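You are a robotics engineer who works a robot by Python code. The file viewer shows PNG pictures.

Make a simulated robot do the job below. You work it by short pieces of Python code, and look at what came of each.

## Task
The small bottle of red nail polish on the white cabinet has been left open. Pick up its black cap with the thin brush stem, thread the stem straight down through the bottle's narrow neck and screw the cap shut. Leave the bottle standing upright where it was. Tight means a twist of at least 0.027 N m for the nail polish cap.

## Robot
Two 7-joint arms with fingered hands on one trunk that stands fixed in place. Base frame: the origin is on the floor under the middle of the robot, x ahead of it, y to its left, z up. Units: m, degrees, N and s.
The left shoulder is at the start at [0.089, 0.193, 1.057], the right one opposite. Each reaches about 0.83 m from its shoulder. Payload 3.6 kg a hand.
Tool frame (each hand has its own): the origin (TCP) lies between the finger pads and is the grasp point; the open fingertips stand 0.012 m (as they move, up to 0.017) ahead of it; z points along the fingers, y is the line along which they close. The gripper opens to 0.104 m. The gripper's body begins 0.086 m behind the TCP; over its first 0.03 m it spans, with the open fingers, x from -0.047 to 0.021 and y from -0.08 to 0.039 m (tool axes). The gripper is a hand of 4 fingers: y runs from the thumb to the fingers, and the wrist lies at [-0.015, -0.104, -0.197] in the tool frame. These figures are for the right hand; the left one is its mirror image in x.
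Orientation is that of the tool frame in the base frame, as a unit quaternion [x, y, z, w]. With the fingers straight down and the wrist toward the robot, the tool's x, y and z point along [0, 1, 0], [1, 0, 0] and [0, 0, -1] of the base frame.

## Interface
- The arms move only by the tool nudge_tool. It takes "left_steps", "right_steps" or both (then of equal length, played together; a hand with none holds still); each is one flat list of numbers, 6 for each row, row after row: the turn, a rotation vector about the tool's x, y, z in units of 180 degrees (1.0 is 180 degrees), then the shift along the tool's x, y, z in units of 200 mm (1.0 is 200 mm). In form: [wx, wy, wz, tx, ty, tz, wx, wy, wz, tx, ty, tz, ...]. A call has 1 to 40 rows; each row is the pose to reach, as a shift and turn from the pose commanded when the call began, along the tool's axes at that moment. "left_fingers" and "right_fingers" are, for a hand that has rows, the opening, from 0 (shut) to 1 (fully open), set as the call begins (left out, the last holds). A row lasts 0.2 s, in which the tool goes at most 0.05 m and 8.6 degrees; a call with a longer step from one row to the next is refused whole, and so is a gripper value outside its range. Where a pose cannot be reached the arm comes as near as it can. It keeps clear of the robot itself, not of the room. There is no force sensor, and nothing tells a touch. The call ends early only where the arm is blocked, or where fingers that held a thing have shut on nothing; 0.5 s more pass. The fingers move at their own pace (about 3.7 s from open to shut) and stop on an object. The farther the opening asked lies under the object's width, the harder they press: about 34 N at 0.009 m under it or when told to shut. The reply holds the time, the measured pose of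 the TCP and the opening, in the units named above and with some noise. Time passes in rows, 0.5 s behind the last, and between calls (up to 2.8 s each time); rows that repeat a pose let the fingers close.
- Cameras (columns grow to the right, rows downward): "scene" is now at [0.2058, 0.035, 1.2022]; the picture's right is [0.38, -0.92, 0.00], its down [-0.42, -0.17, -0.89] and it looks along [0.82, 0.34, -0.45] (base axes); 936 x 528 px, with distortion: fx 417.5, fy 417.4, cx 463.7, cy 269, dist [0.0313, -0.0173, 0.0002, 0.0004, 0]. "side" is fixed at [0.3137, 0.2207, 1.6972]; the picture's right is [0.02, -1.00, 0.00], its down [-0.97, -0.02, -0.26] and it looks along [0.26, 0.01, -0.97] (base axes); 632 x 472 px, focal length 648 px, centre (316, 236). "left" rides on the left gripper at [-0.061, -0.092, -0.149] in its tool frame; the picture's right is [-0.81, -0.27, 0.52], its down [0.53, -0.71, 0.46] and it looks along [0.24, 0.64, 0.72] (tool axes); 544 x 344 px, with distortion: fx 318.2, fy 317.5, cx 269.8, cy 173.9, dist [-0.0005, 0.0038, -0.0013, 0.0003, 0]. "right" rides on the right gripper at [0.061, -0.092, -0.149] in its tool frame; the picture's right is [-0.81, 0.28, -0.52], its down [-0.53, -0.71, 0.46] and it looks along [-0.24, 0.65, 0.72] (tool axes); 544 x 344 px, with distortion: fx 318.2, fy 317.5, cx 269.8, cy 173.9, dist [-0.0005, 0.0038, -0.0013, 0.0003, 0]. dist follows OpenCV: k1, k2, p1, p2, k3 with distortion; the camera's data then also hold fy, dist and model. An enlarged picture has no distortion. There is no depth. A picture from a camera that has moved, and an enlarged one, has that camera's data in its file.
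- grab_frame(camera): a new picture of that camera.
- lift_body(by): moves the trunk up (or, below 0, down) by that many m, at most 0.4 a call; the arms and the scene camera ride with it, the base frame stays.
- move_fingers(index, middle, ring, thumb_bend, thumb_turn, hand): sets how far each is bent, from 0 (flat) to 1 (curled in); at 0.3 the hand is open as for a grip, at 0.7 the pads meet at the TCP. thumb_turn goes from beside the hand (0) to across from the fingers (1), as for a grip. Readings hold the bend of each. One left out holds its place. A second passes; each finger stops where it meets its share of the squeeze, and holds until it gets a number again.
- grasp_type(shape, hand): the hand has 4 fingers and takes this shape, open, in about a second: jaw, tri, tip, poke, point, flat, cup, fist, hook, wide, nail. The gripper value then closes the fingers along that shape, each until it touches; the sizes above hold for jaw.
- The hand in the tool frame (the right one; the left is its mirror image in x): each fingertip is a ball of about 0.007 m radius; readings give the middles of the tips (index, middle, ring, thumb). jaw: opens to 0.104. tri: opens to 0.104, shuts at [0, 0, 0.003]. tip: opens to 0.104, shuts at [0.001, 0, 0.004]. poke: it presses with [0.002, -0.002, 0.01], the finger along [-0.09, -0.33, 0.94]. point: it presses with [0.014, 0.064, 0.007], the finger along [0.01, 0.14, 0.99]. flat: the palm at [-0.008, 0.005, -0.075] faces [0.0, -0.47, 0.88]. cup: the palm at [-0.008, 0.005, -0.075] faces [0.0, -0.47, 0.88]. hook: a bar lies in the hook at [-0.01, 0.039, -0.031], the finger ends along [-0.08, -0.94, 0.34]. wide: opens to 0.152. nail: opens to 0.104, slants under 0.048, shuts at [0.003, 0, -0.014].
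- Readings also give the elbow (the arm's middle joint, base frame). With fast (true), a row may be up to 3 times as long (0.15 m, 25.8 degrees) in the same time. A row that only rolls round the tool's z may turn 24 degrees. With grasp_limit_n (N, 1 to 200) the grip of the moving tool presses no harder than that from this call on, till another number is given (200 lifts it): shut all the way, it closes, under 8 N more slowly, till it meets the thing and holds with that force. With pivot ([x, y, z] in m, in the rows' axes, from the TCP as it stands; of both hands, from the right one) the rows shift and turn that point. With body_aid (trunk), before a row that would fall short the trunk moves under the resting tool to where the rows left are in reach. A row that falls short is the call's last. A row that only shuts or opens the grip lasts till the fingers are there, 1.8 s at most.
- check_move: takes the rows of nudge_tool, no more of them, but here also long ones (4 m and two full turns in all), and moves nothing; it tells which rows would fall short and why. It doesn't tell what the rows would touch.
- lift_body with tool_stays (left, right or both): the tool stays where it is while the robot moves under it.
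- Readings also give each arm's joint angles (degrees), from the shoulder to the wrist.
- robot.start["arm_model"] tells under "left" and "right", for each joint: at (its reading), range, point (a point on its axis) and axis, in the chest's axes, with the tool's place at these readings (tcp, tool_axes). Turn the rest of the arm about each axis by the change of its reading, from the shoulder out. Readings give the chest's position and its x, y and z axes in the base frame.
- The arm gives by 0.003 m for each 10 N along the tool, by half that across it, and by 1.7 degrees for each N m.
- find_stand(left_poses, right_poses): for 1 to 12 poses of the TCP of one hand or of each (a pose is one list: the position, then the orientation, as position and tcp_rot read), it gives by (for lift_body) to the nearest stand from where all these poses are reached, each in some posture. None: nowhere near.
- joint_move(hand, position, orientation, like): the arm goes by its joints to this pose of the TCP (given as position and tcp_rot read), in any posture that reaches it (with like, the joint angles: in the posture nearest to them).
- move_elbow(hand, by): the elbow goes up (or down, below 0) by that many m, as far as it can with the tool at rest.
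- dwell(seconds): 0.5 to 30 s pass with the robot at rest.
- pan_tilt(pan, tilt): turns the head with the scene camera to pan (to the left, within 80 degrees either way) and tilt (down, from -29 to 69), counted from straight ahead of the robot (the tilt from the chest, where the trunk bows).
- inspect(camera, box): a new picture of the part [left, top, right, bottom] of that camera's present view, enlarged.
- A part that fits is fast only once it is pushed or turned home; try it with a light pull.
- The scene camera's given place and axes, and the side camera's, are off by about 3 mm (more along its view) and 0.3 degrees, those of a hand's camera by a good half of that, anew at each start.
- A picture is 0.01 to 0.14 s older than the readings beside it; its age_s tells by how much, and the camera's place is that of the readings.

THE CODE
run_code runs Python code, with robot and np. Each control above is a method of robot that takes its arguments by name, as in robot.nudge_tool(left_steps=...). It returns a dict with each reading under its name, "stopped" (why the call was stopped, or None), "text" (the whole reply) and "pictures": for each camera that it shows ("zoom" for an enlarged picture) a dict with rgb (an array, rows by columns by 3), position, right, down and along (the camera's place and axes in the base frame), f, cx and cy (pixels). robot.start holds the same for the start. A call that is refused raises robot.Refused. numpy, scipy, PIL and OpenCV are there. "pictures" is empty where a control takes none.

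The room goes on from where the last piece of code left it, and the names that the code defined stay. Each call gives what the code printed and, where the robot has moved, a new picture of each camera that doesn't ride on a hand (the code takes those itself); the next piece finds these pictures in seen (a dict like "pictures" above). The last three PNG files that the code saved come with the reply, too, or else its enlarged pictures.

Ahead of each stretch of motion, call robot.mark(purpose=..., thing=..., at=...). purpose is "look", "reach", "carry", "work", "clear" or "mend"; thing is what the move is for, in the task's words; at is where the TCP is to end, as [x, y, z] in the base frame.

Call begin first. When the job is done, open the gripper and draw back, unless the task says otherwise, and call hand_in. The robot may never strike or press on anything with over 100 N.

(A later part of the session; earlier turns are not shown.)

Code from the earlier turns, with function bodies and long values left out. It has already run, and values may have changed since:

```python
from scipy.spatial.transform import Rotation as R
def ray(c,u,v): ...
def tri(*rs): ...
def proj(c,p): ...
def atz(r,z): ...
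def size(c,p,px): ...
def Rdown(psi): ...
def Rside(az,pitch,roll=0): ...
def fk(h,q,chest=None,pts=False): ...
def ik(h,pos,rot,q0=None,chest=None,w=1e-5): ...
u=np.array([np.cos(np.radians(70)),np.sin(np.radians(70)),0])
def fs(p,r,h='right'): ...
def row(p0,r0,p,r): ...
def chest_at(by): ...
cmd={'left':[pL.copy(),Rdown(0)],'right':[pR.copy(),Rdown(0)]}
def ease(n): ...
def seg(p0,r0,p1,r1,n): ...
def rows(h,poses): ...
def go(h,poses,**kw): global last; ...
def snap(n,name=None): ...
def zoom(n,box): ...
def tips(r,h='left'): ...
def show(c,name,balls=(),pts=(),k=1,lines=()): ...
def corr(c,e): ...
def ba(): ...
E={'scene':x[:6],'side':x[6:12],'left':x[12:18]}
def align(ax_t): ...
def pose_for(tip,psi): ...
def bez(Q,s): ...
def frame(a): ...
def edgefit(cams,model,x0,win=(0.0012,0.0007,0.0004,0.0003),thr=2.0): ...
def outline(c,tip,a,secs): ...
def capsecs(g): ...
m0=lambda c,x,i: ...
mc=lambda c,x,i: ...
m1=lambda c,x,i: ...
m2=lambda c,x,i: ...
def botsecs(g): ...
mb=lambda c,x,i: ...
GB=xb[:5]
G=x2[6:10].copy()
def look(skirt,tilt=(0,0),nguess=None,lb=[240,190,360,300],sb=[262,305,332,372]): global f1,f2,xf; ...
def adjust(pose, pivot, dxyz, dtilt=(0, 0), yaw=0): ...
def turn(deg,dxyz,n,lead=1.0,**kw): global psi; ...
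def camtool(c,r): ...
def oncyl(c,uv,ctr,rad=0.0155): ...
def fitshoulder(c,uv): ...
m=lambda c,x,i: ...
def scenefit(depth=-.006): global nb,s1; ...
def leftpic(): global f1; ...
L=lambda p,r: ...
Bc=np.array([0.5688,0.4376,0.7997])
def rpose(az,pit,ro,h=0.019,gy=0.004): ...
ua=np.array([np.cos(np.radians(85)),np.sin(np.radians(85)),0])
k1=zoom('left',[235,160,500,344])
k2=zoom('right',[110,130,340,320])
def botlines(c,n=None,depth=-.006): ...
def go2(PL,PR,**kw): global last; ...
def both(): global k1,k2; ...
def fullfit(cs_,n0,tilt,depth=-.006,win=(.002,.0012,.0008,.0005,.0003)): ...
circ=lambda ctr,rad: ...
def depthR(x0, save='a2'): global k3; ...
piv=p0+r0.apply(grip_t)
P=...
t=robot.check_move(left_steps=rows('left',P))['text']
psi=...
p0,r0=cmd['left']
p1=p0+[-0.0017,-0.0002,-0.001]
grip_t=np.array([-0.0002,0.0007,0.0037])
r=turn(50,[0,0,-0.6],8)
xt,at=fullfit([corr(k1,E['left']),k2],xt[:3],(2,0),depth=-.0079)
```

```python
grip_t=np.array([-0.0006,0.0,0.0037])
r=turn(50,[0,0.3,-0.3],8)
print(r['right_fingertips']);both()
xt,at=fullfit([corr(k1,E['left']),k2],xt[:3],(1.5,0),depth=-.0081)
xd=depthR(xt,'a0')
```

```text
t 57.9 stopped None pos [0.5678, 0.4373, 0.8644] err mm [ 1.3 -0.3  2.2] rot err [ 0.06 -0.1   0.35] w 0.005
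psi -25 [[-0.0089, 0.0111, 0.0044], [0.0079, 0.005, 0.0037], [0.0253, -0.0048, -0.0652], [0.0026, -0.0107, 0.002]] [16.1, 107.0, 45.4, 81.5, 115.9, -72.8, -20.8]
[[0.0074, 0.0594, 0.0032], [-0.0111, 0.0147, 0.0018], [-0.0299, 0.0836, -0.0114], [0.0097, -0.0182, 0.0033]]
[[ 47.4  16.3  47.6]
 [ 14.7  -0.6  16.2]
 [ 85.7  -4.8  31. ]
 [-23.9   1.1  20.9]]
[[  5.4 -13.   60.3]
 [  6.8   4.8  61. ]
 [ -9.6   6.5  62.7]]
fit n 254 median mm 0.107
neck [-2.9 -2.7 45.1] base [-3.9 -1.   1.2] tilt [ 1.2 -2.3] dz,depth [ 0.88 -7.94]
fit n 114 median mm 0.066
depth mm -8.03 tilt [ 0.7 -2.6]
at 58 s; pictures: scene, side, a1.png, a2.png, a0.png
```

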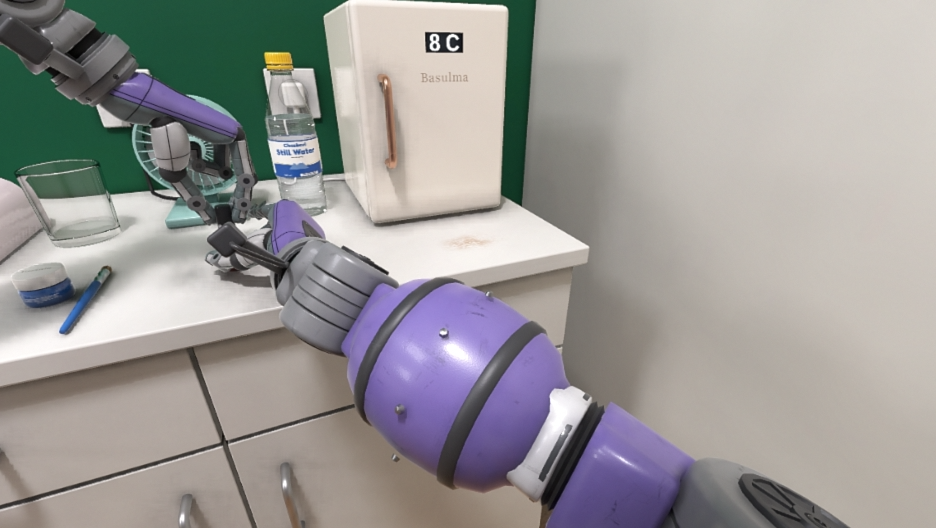

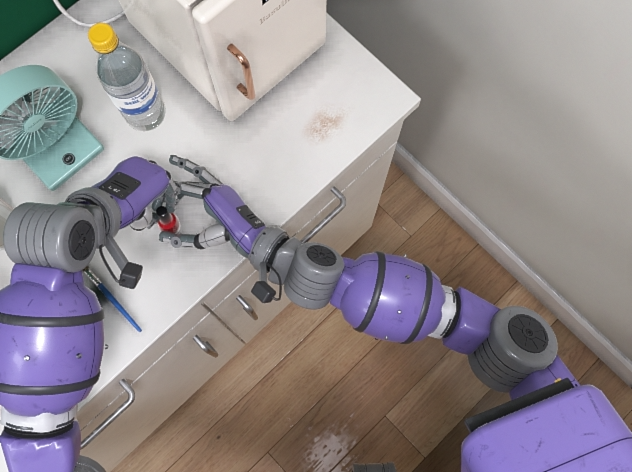

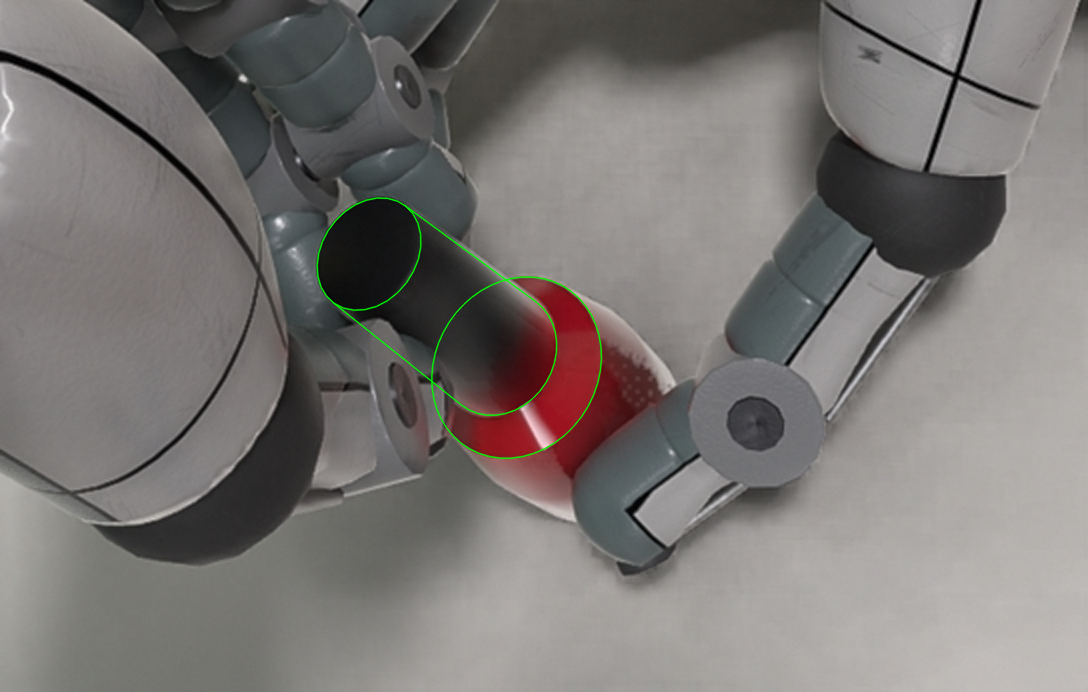

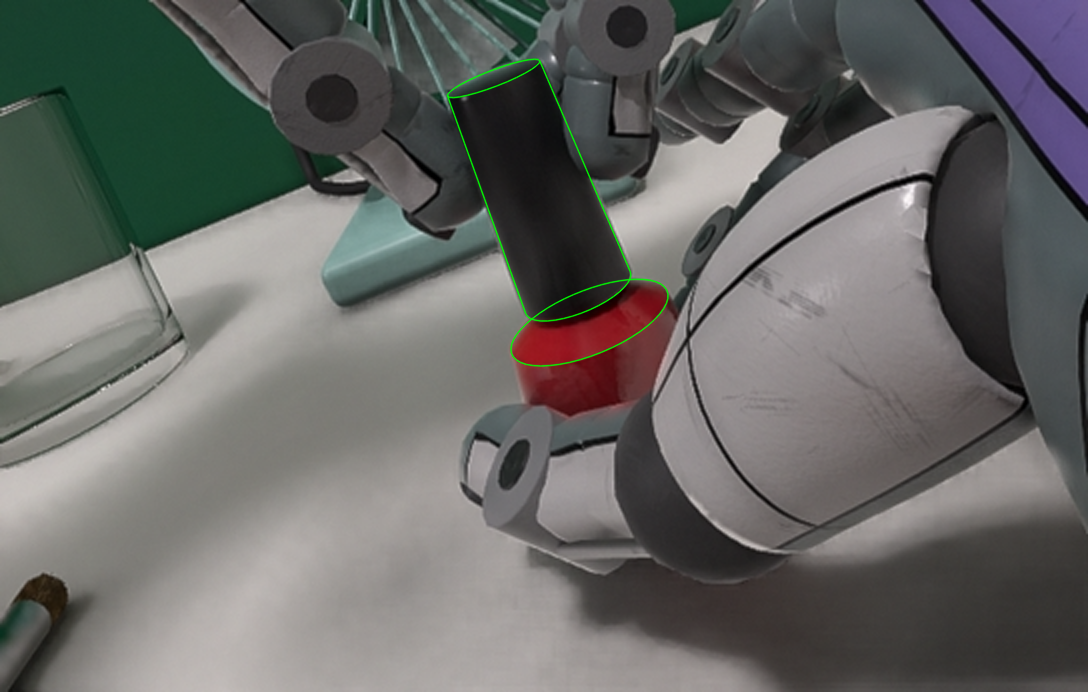

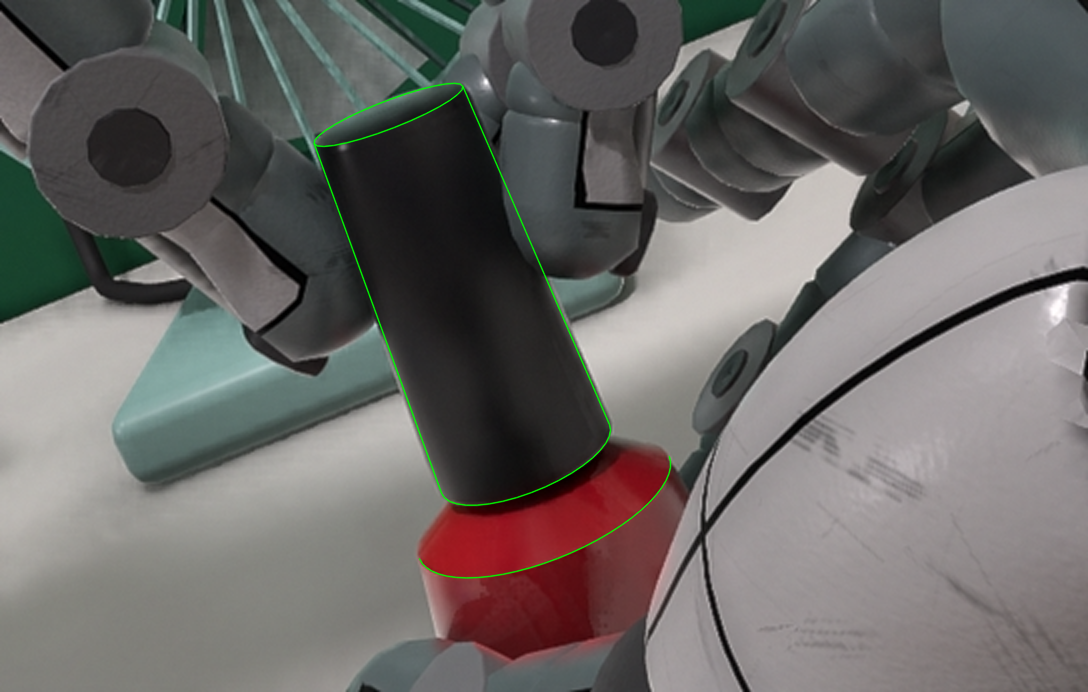

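```python
robot.mark(purpose='reach',thing='black cap, centred grip for the final twist',at=[0.567,0.436,0.861])
p0,r0=cmd['left'];p1=p0+[-0.0003,-0.0005,-0.0025]
r=go('left',[(p0,r0),(p0,r0),(0.5*(p0+p1),r0),(p1,r0)],fingers=0.21)
print(r['left_fingertips'],r['right_fingertips']);both()
xt,at=fullfit([corr(k1,E['left']),k2],xt[:3],(1.5,-1.5),depth=-.008)
Rt=R.from_quat(r['left_tcp_rot']);cp=xt[:3]+at*0.012
print('cap in tool',Rt.inv().apply(cp-np.array(r['left_position']))*1000)
```

```text
t 59.8 stopped None pos [0.5681, 0.4368, 0.8598] err mm [ 1.9 -0.3  0.1] rot err [ 0.16 -0.04  0.35] w 0.0208
[[-0.0094, 0.0187, 0.0041], [0.0079, 0.0173, 0.0042], [0.0253, -0.0064, -0.0548], [-0.0002, -0.0189, 0.0027]] [[0.0074, 0.0594, 0.0032], [-0.0115, 0.0148, 0.003], [-0.0299, 0.0836, -0.0114], [0.0097, -0.0182, 0.0033]]
[[ 47.8  16.2  47.5]
 [ 15.4   0.2  15.2]
 [ 86.2  -4.9  30.9]
 [-23.4   0.8  20.7]]
[[ 12.4 -17.1  56. ]
 [ 18.3  -0.8  55.9]
 [-18.    6.9  57.4]]
fit n 248 median mm 0.117
neck [-2.5 -2.6 45. ] base [-4.8 -3.   1. ] tilt [3.  0.5] dz,depth [ 1.43 -7.98]
cap in tool [-2.0276 -0.3674  3.1332]
at 60 s; pictures: scene, side, a1.png, a2.png
```

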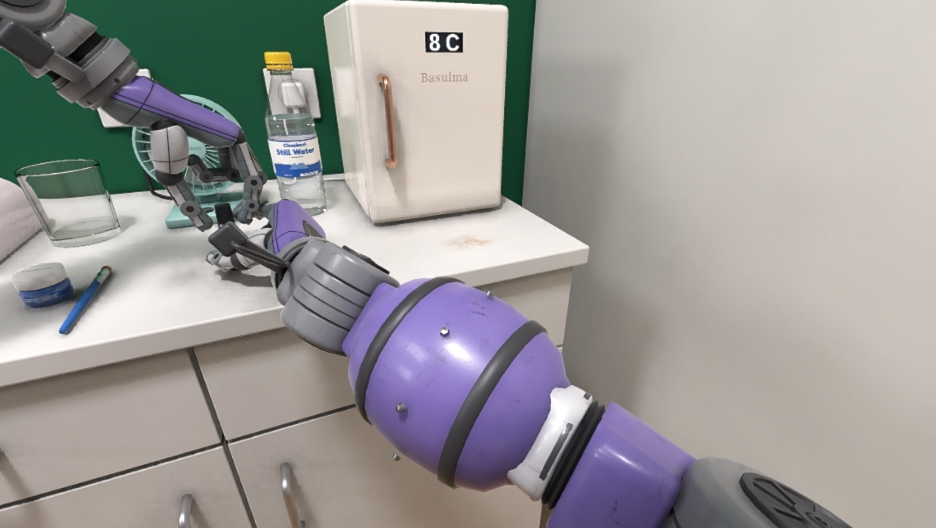

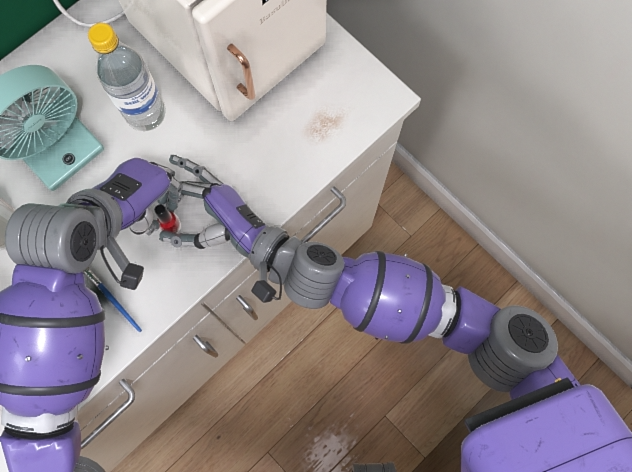

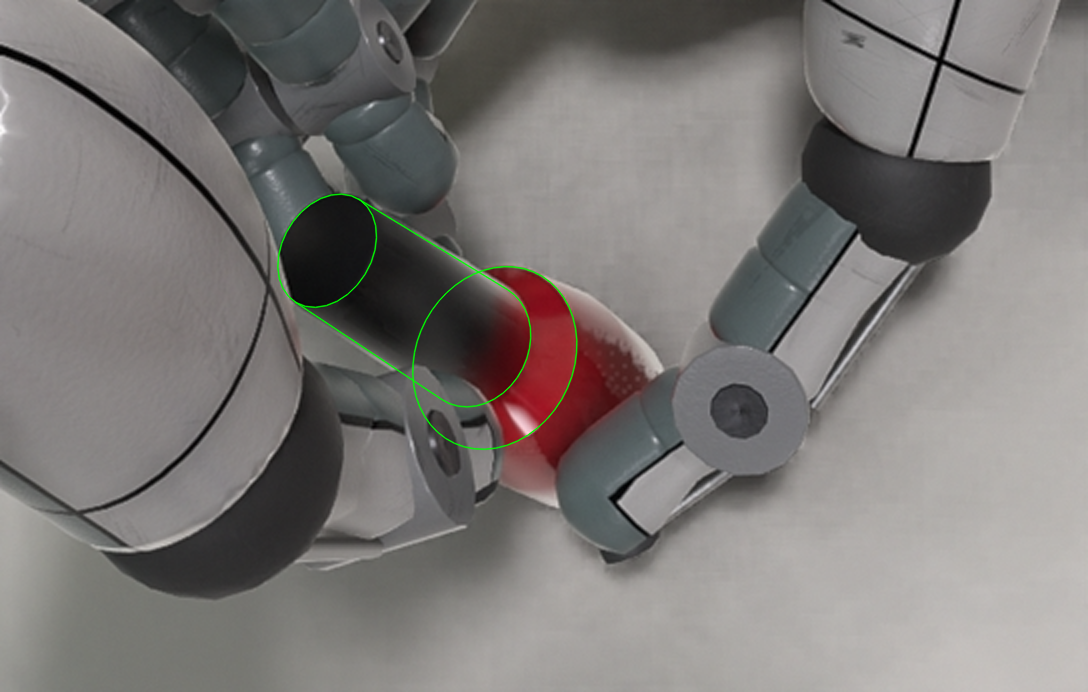

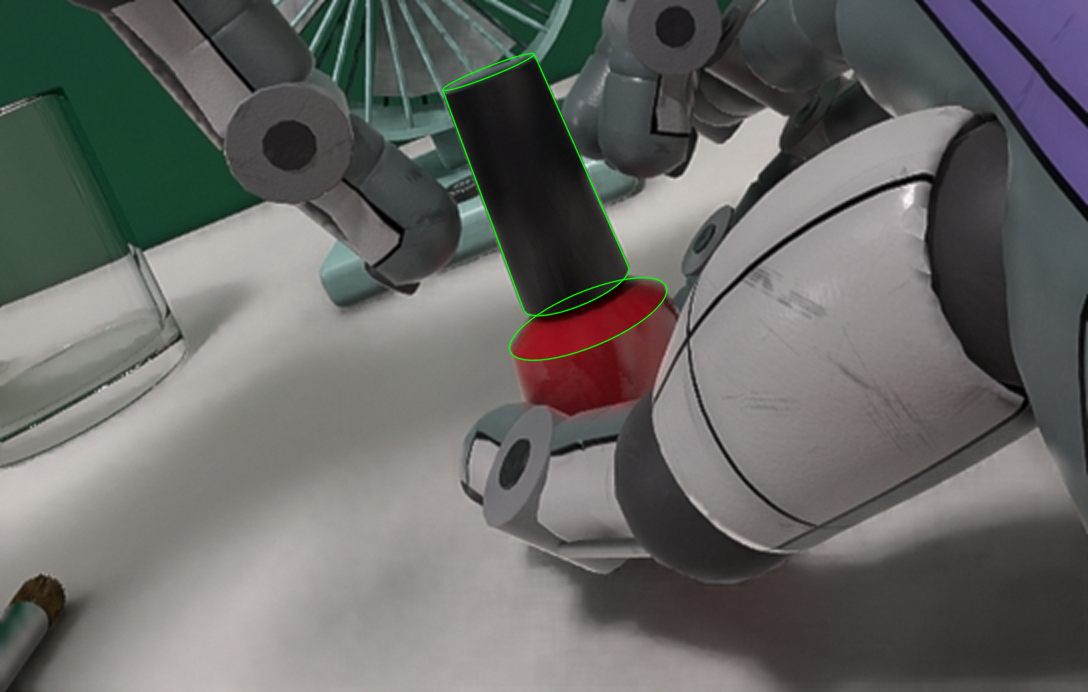

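```python
robot.mark(purpose='work',thing='screw the nail polish cap tight',at=[0.567,0.436,0.86])
p0,r0=cmd['left'];p1=p0+[-0.0009,-0.0003,0];piv=p1+r0.apply([-0.0005,0.0003,0.0037])
P=[(p1,r0)]*5+[adjust((p1,r0),piv,[-0.3*s,-0.3*s,-0.3*s],(0,0),-26*s) for s in ease(6)]
r=go('left',P,fingers=0.0,grasp_limit_n=18);psi-=26
print(r['left_fingertips'],r['right_fingertips'],r['right_position']);both()
xt,at=fullfit([corr(k1,E['left']),k2],xt[:3],(2,-1),depth=-.008)
xd=depthR(xt,'a0')
```

```text
t 63.3 stopped None pos [0.5648, 0.4367, 0.8602] err mm [-0.4  0.2  0.8] rot err [-0.14 -0.29  0.26] w 0.0068
[[-0.0087, 0.0108, 0.0052], [0.0094, 0.0103, 0.0034], [0.0248, -0.0045, -0.0659], [-0.003, -0.0109, 0.0016]] [[0.0074, 0.0594, 0.0032], [-0.0102, 0.014, 0.0025], [-0.0299, 0.0836, -0.0114], [0.0097, -0.0182, 0.0033]] [0.5658, 0.4361, 0.8205]
[[ 47.6  16.3  47.6]
 [ 13.9   0.2  16.4]
 [ 85.9  -4.8  31. ]
 [-23.7   1.1  20.9]]
[[ -3.9 -14.8  55.3]
 [  9.8  -2.9  57.2]
 [-13.2   5.6  58.8]]
fit n 221 median mm 0.136
neck [-2.8 -3.3 44.6] base [-5.4 -1.9  0.7] tilt [ 3.3 -1.8] dz,depth [ 1.59 -8.  ]
fit n 92 median mm 0.062
depth mm -8.19 tilt [ 1.3 -2.7]
at 63 s; pictures: scene, side, a1.png, a2.png, a0.png
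```

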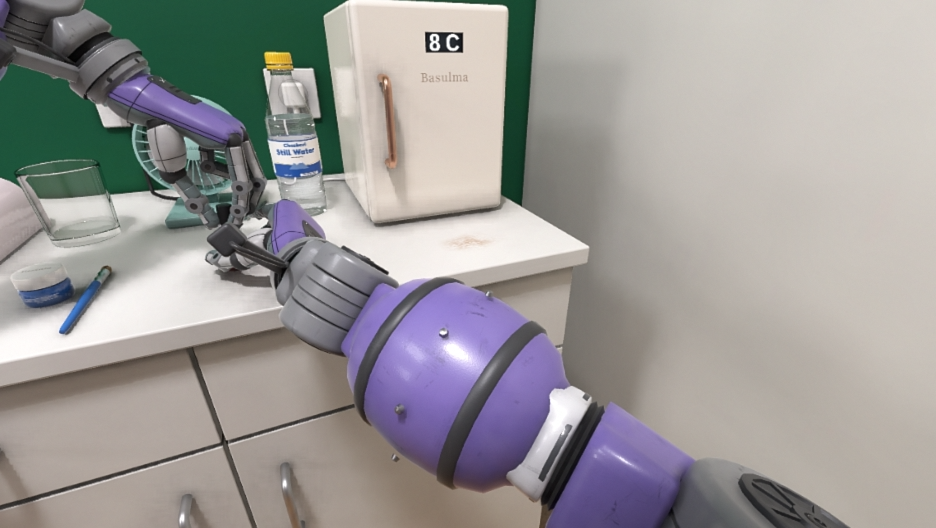

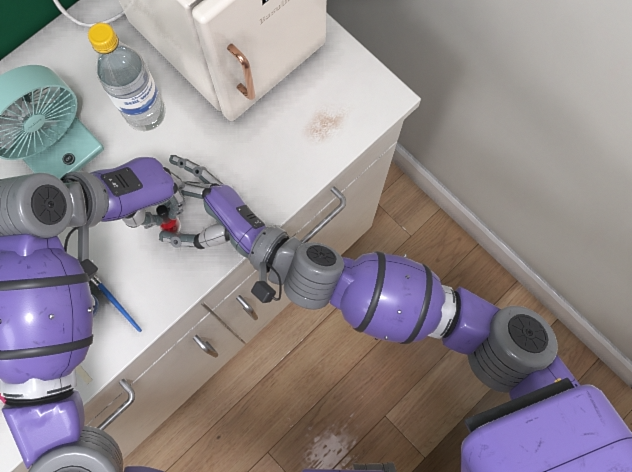

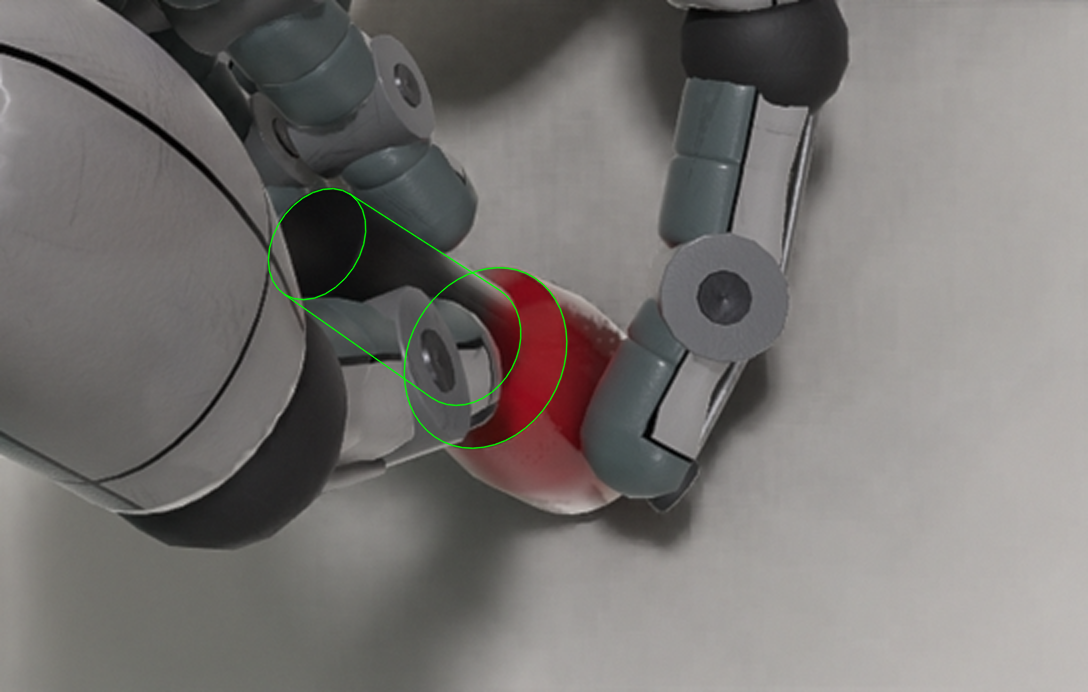

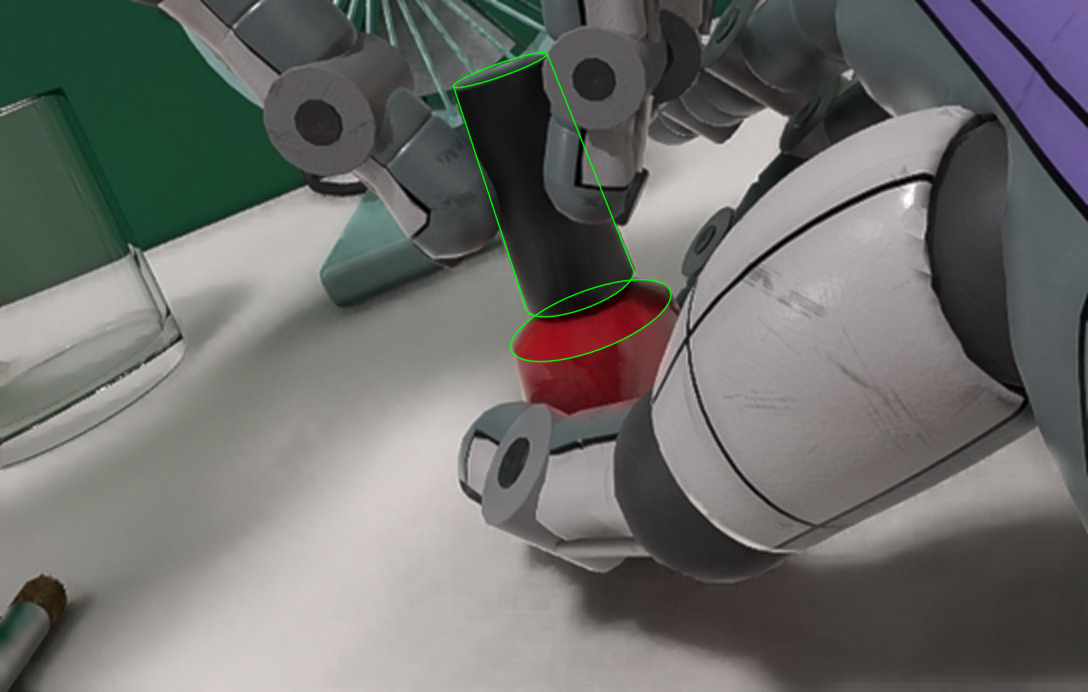

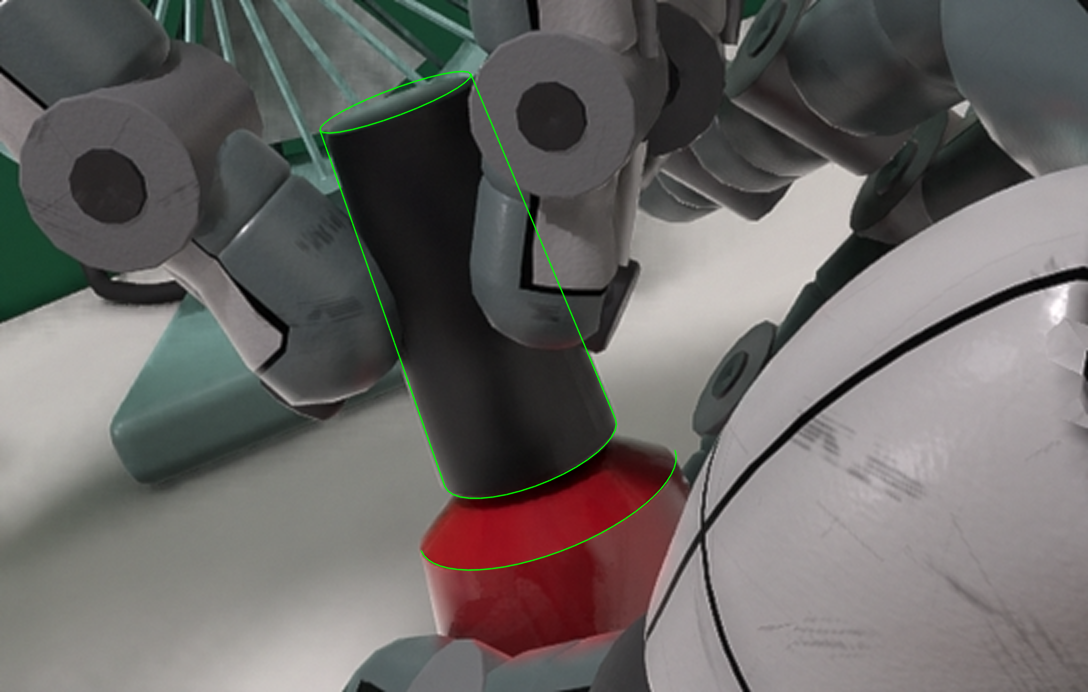

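```python
p0,r0=cmd['right'];pend=p0-0.10*u+[0,0,0.06]
Q=[p0,p0-0.03*ua+[0,0,0.018],pend]
P=[(bez(Q,s),r0) for s in ease(8)]
t=robot.check_move(right_steps=rows('right',P))['text'];print(t)
if t.startswith('every'):
    robot.mark(purpose='clear',thing='nail polish bottle',at=list(map(float,pend)))
    r=robot.move_fingers(middle=0.47,thumb_bend=0.54,hand='right');last=r;print(r['right_fingertips'],r['right_bend'])
    ft=np.array(r['right_fingertips'])
    if ft[1,1]>0.03 and ft[3,1]<-0.026:
        r=go('right',P)
    print(r['left_fingertips'],r['left_position'])
    k1=zoom('left',[225,170,400,320]);show(k1,'a1',k=2)
    s1=zoom('scene',[190,185,280,280]);show(s1,'a2')
```

```text
every row is in reach
right fingertips at the last pose, as now bent (base frame): [[0.584, 0.36, 0.906], [0.55, 0.343, 0.875], [0.622, 0.339, 0.89], [0.512, 0.346, 0.88]]
[[0.0074, 0.0594, 0.0032], [-0.0108, 0.0369, 0.0027], [-0.0299, 0.0836, -0.0114], [0.0055, -0.0331, 0.0029]] [0.29, 0.47, 0.12, 0.55, 0.97]
t 66.6 stopped None pos [0.5334, 0.3423, 0.8789] err mm [ 1.2 -0.5 -3.3] rot err [-0.17 -0.05  0.18] w 0.0769
[[-0.0094, 0.0087, 0.004], [0.0097, 0.011, 0.0036], [0.0248, -0.0045, -0.0659], [-0.0004, -0.0106, 0.0032]] [0.5645, 0.4368, 0.8601]
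at 67 s; pictures: scene, side, a1.png, a2.png
```

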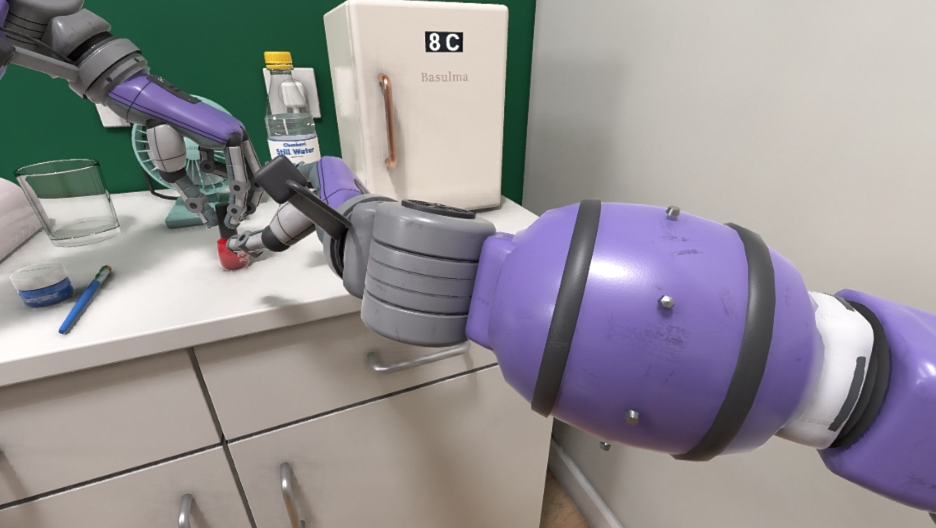

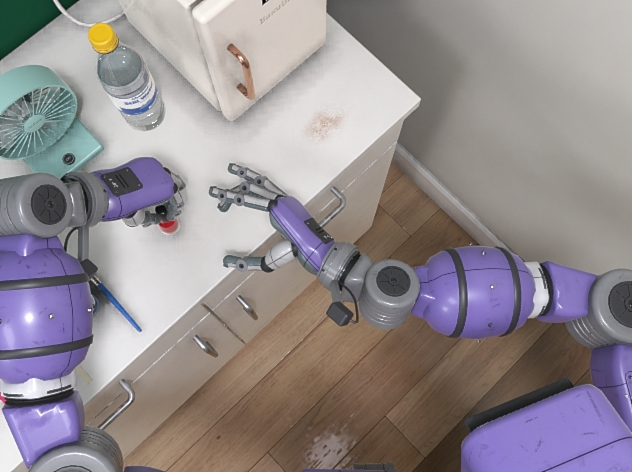

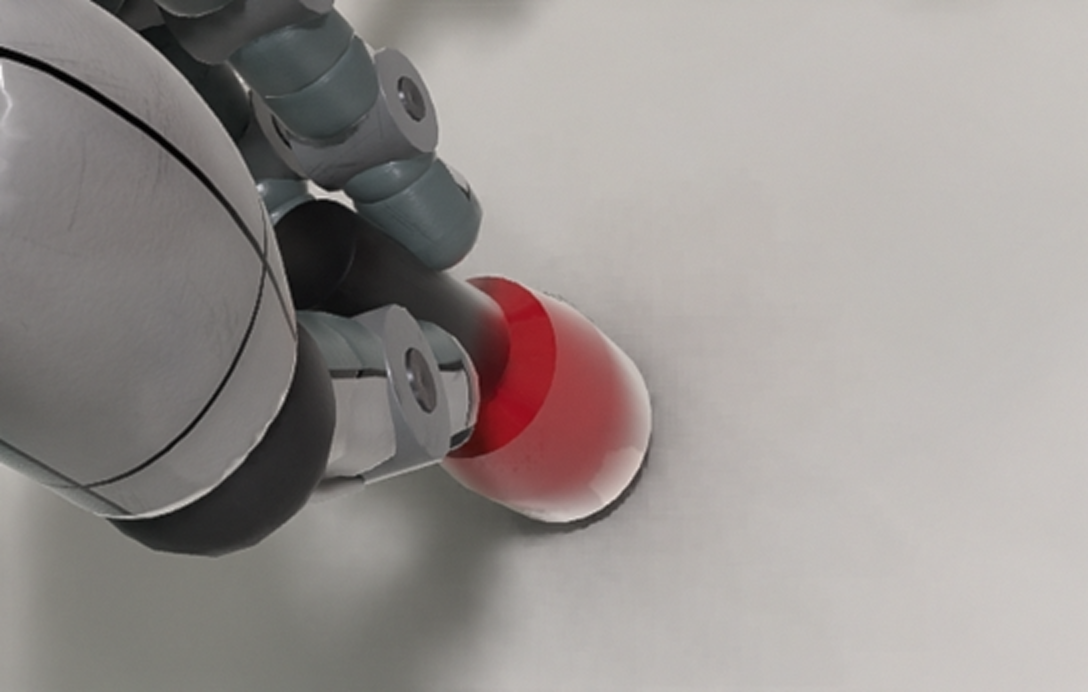

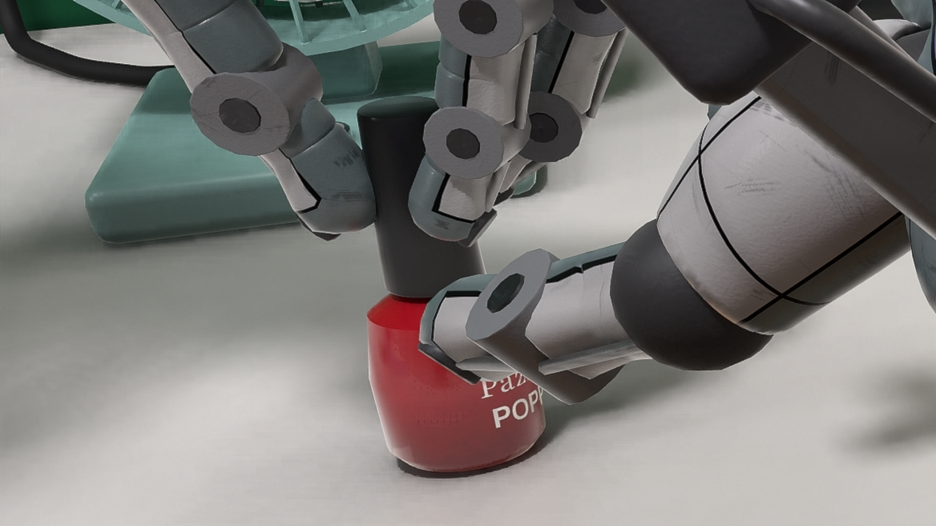

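```python
uv=proj(robot.grab_frame(camera='right')['pictures']['right'],Bc+[0,0,.036])
k2=zoom('right',[uv[0]-70,uv[1]-58,uv[0]+70,uv[1]+58])
xt,at=fullfit([corr(k1,E['left']),k2],Bc+[-.003,-.001,.0445],(2,0),depth=-.008)
c=corr(s1,E['scene']);print(proj(c,xt[:3]-at*0.013),proj(c,xt[:3]+at*0.028))
print('label',oncyl(c,(499,429),xt[:3]-at*0.033+[0,0,.033]))
```

```text
fit n 181 median mm 0.16
neck [-2.  -1.7 43.8] base [-1.7 -1.1 -0.2] tilt [-0.4 -0.8] dz,depth [ 1.95 -7.38]
[442.7598 308.0748] [389.8826 112.542 ]
label (np.float64(-111.8), np.float64(-34.8))
at 67 s; pictures: a1.png, a2.png
```

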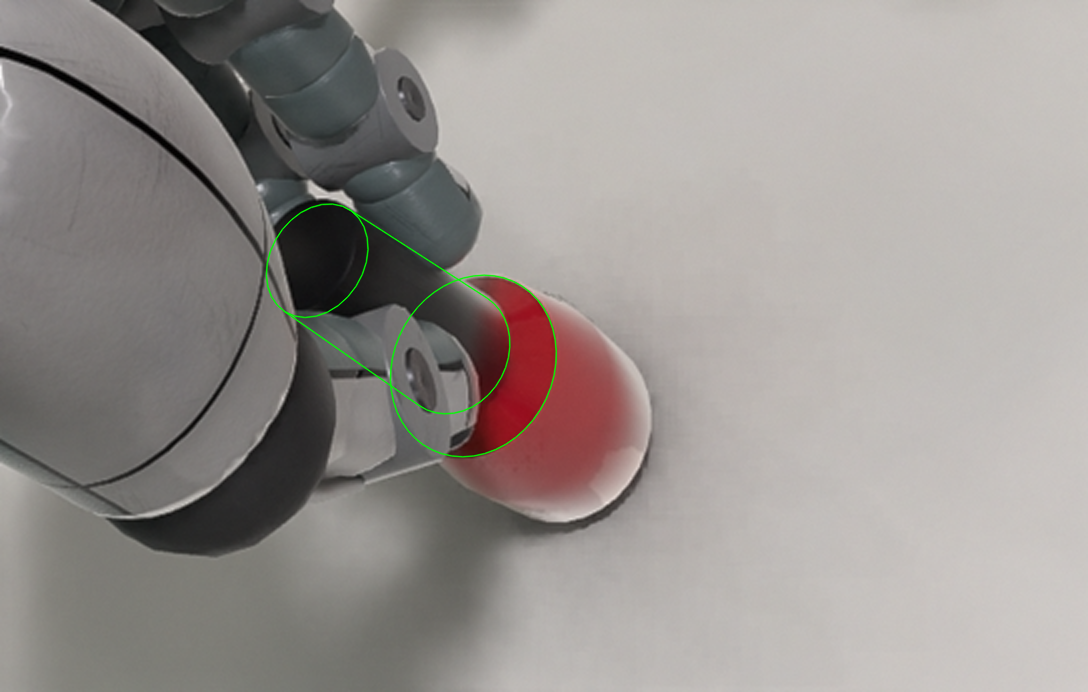

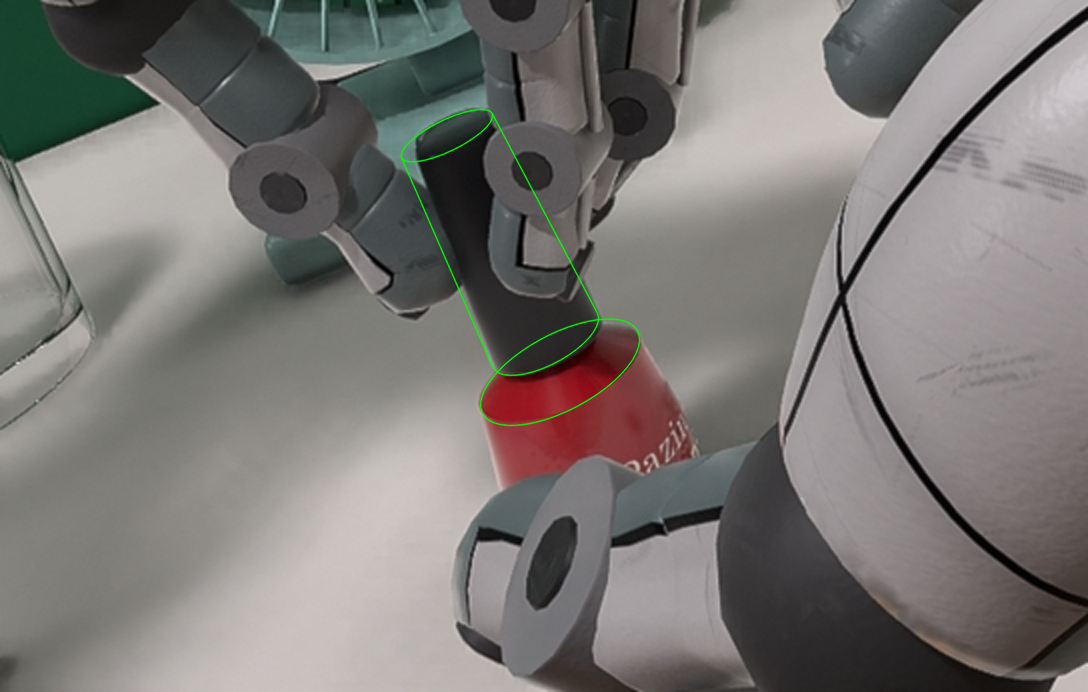

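```python
for tl in ((2.5,-2.5),(3.5,-1.5),(3,-2)):
    xt,at=fullfit([corr(k1,E['left']),k2],Bc+[-.002,-.0017,.0442],tl,depth=-.008,win=(.002,.0015,.001,.0008,.0005,.0003))
```

```text
fit n 218 median mm 0.094
neck [-1.6 -1.9 43.7] base [-3.8 -0.4 -0.2] tilt [ 2.9 -2. ] dz,depth [ 2.1  -7.97]
fit n 219 median mm 0.094
neck [-1.6 -1.9 43.7] base [-3.8 -0.4 -0.2] tilt [ 2.9 -2. ] dz,depth [ 2.1  -7.97]
fit n 219 median mm 0.101
neck [-1.6 -1.9 43.7] base [-3.8 -0.4 -0.2] tilt [ 2.9 -1.9] dz,depth [ 2.1  -7.97]
at 67 s; pictures: a1.png, a2.png
```

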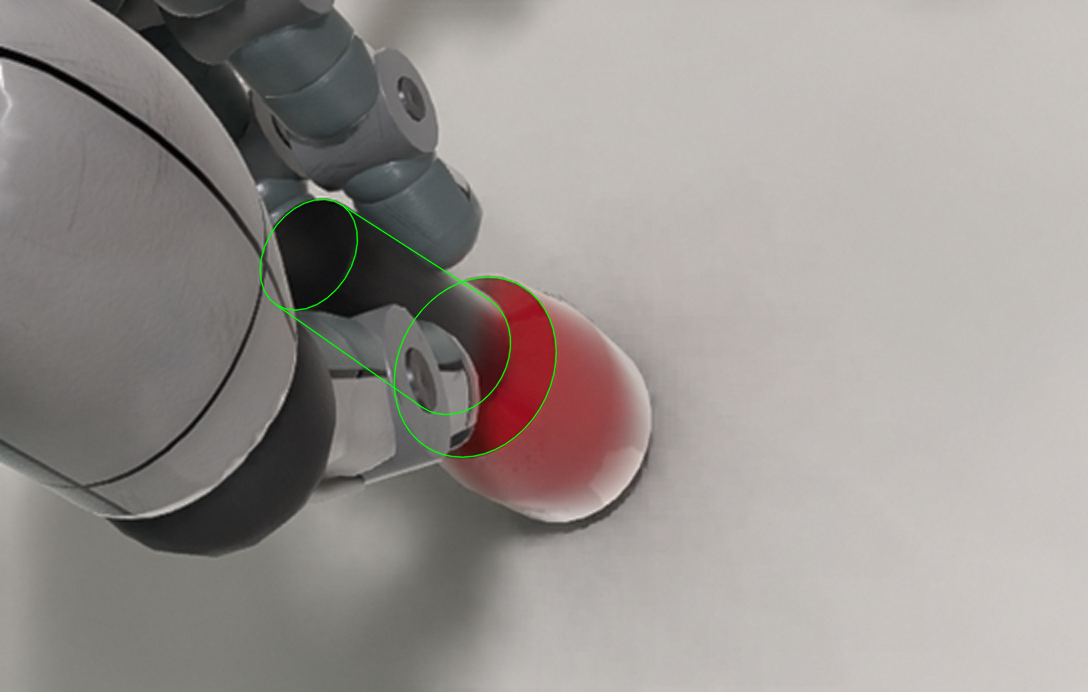

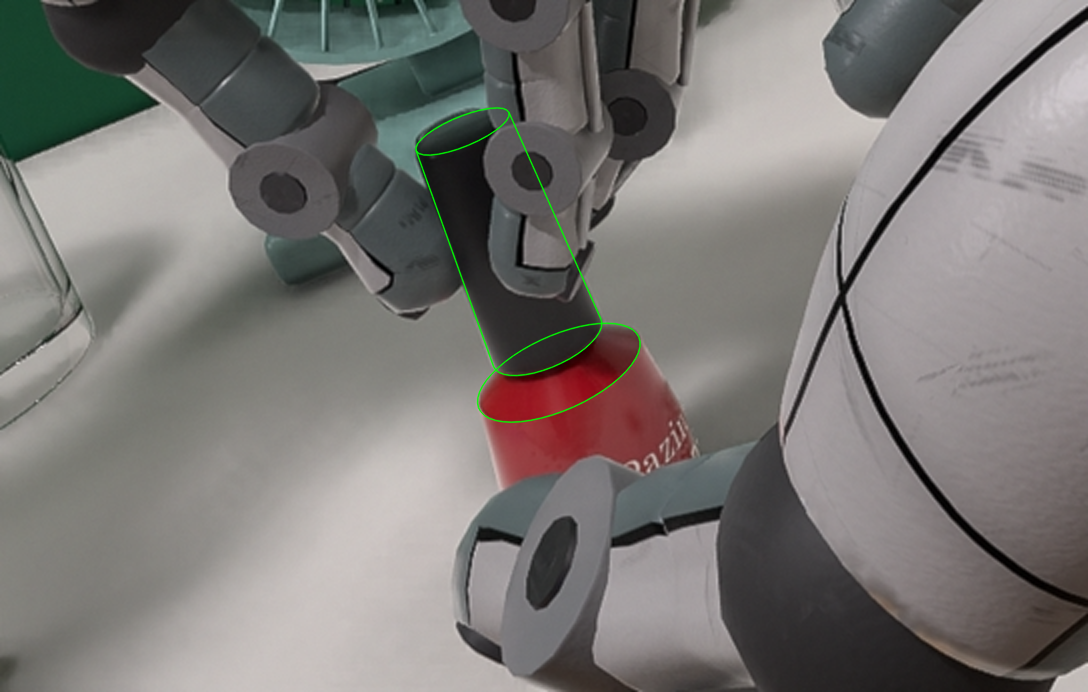

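```python
p0,r0=cmd['left'];piv=p0+r0.apply([0,0.0005,0.0037]);base_pose=(p0.copy(),r0)
P=[(p0+[0,0,.002],r0),(p0+[0,0,.005],r0)]+[adjust((p0,r0),piv,[0.6*s,2.0*s,5+1.0*min(1,3*s)],(-2.8*s,1.9*s),66*s) for s in ease(10)]
t=robot.check_move(left_steps=rows('left',P))['text'];print(t)
if t.startswith('every'):
    robot.mark(purpose='carry',thing='shut nail polish bottle: light pull on the cap, then stand it as it was',at=[0.568,0.437,0.859])
    r=go('left',P);psi+=66
    k1=zoom('left',[225,170,400,320]);k2=zoom('right',[uv[0]-70,uv[1]-58,uv[0]+70,uv[1]+58])
    xt,at=fullfit([corr(k1,E['left']),k2],Bc+[0,0,.0495],(0,0),depth=-.008,win=(.003,.002,.0015,.001,.0008,.0005,.0003))
    s1=zoom('scene',[190,185,280,280]);show(s1,'a0')
```

```text
every row is in reach
left fingertips at the last pose, as now bent (base frame): [[0.578, 0.431, 0.862], [0.575, 0.45, 0.863], [0.553, 0.459, 0.932], [0.556, 0.435, 0.862]]
t 69.5 stopped None pos [0.5671, 0.4381, 0.8673] err mm [1.6 0.3 1.9] rot err [-0.15 -0.26  0.2 ] w 0.0044
fit n 113 median mm 0.18
neck [-1.4  1.3 48.5] base [-6.9  0.4  4.9] tilt [7.2 1.2] dz,depth [-0.64 -8.67]
at 70 s; pictures: scene, side, a1.png, a2.png, a0.png
```

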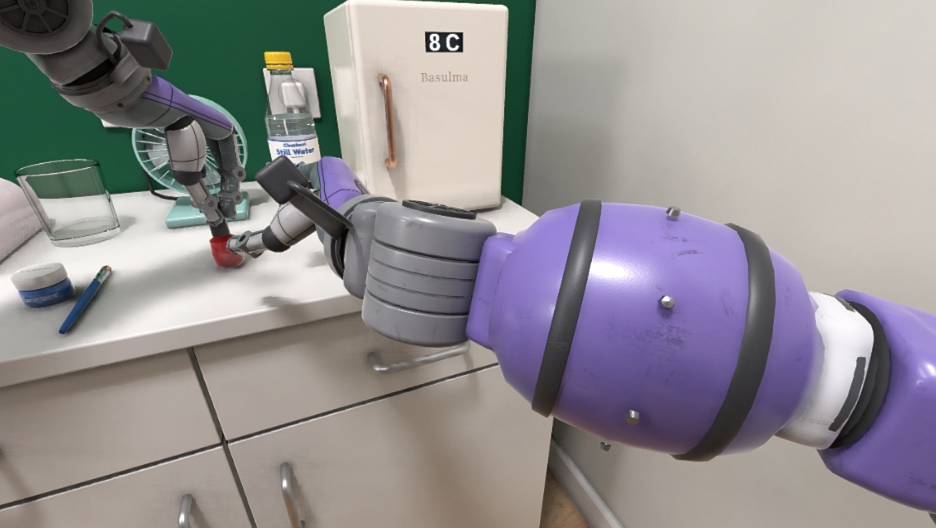

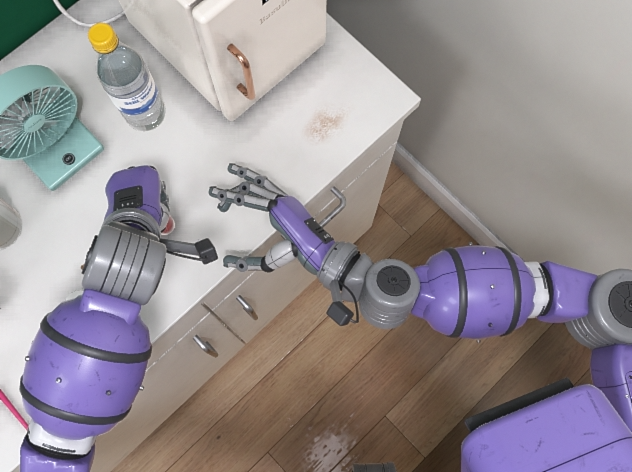

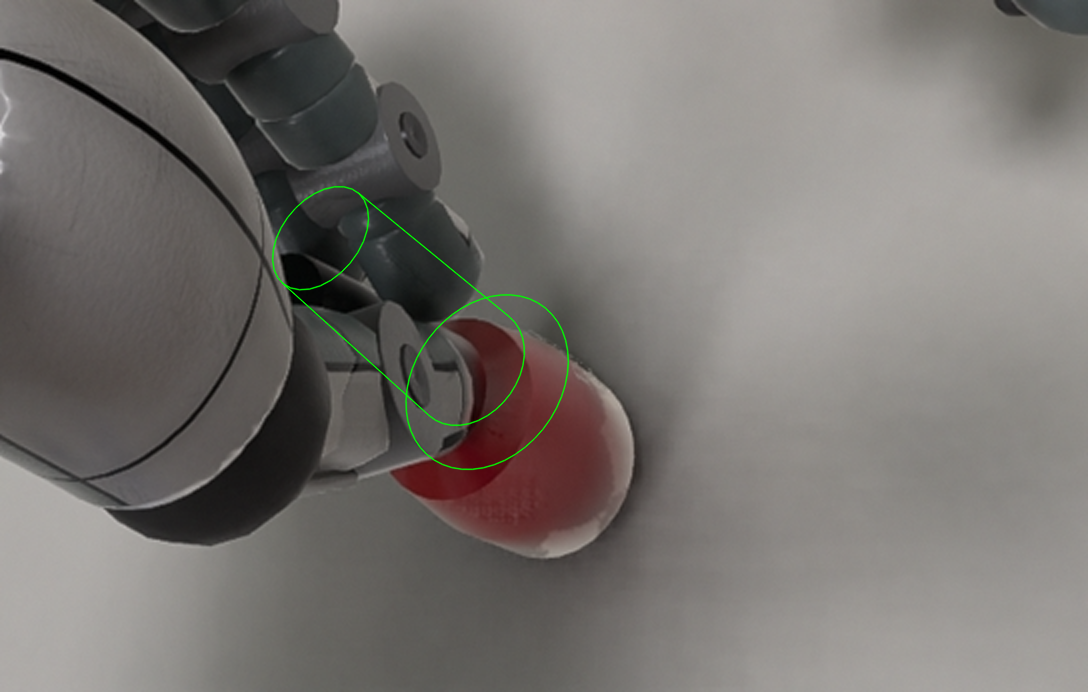

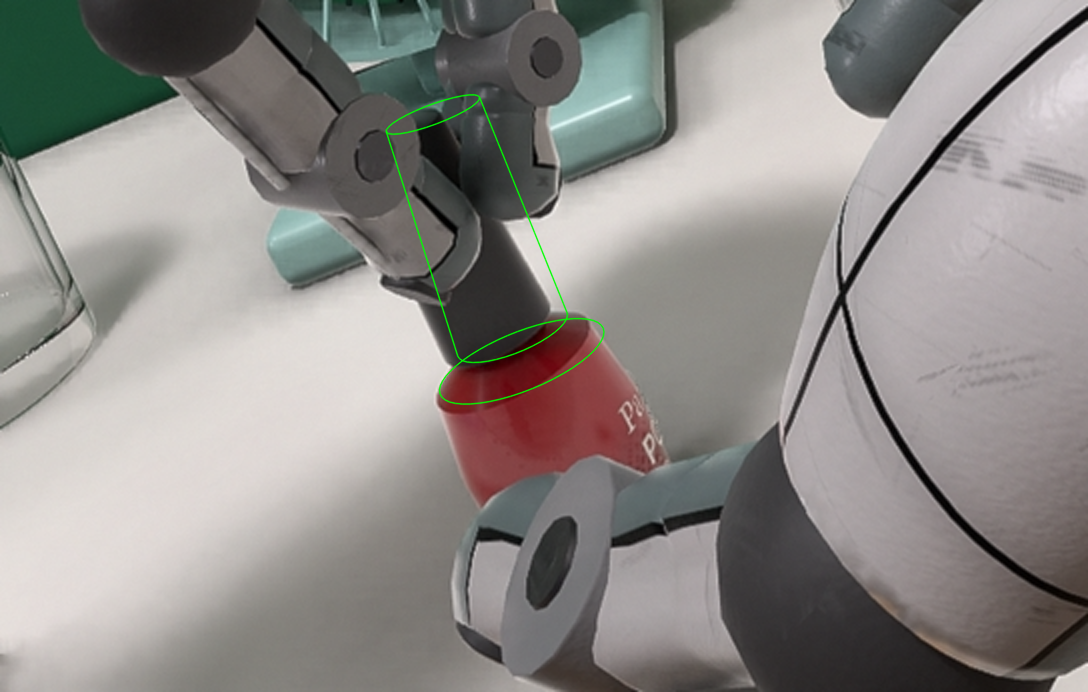

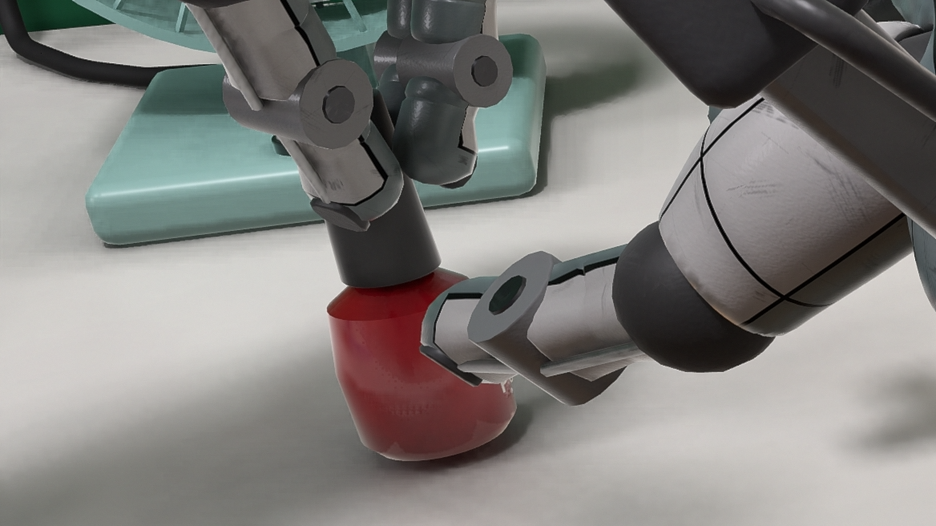

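```python
print(last['left_fingertips'])
k1=zoom('left',[225,170,400,320]);k2=zoom('right',[uv[0]-70,uv[1]-58,uv[0]+70,uv[1]+58]);s1=zoom('scene',[190,185,280,280])
cl=corr(k1,E['left']);sh,e=tri(ray(cl,452/2,409/2),ray(k2,517/2,361/2));print((sh-Bc)*1000,e)
for tl in ((-4,3),(-2,1)):
    xt,at=fullfit([cl,k2],sh+0.013*np.array([np.radians(tl[0]),np.radians(tl[1]),1]),tl,depth=-.008,win=(.002,.0015,.001,.0008,.0005,.0003))
c=corr(s1,E['scene'])
show(c,'a0',lines=outline(c,xt[:3]+at*(xt[6]-G[0]),at,capsecs(G)[:1])+outline(c,xt[:3],at,[(GB[2],GB[3],GB[2]+1e-4,GB[3],0,50,0),(-.044,.0135,-.0439,.0135,0,50,0)]))
```

```text
[[-0.0068, 0.0014, 0.0011], [0.0077, 0.0129, 0.0049], [0.0248, -0.0045, -0.0659], [0.0006, -0.0109, 0.003]]
[-2.9846  7.4015 32.7823] [0.0018216852755280758, 0.0018216852755279886]
fit n 198 median mm 0.078
neck [-4.6  8.4 45.9] base [-4.3  6.6  2. ] tilt [-0.3  2.4] dz,depth [ 2.86 -8.01]
fit n 199 median mm 0.076
neck [-4.6  8.4 45.9] base [-4.3  6.6  2. ] tilt [-0.3  2.4] dz,depth [ 2.85 -8.  ]
at 70 s; pictures: a1.png, a2.png, a0.png
```

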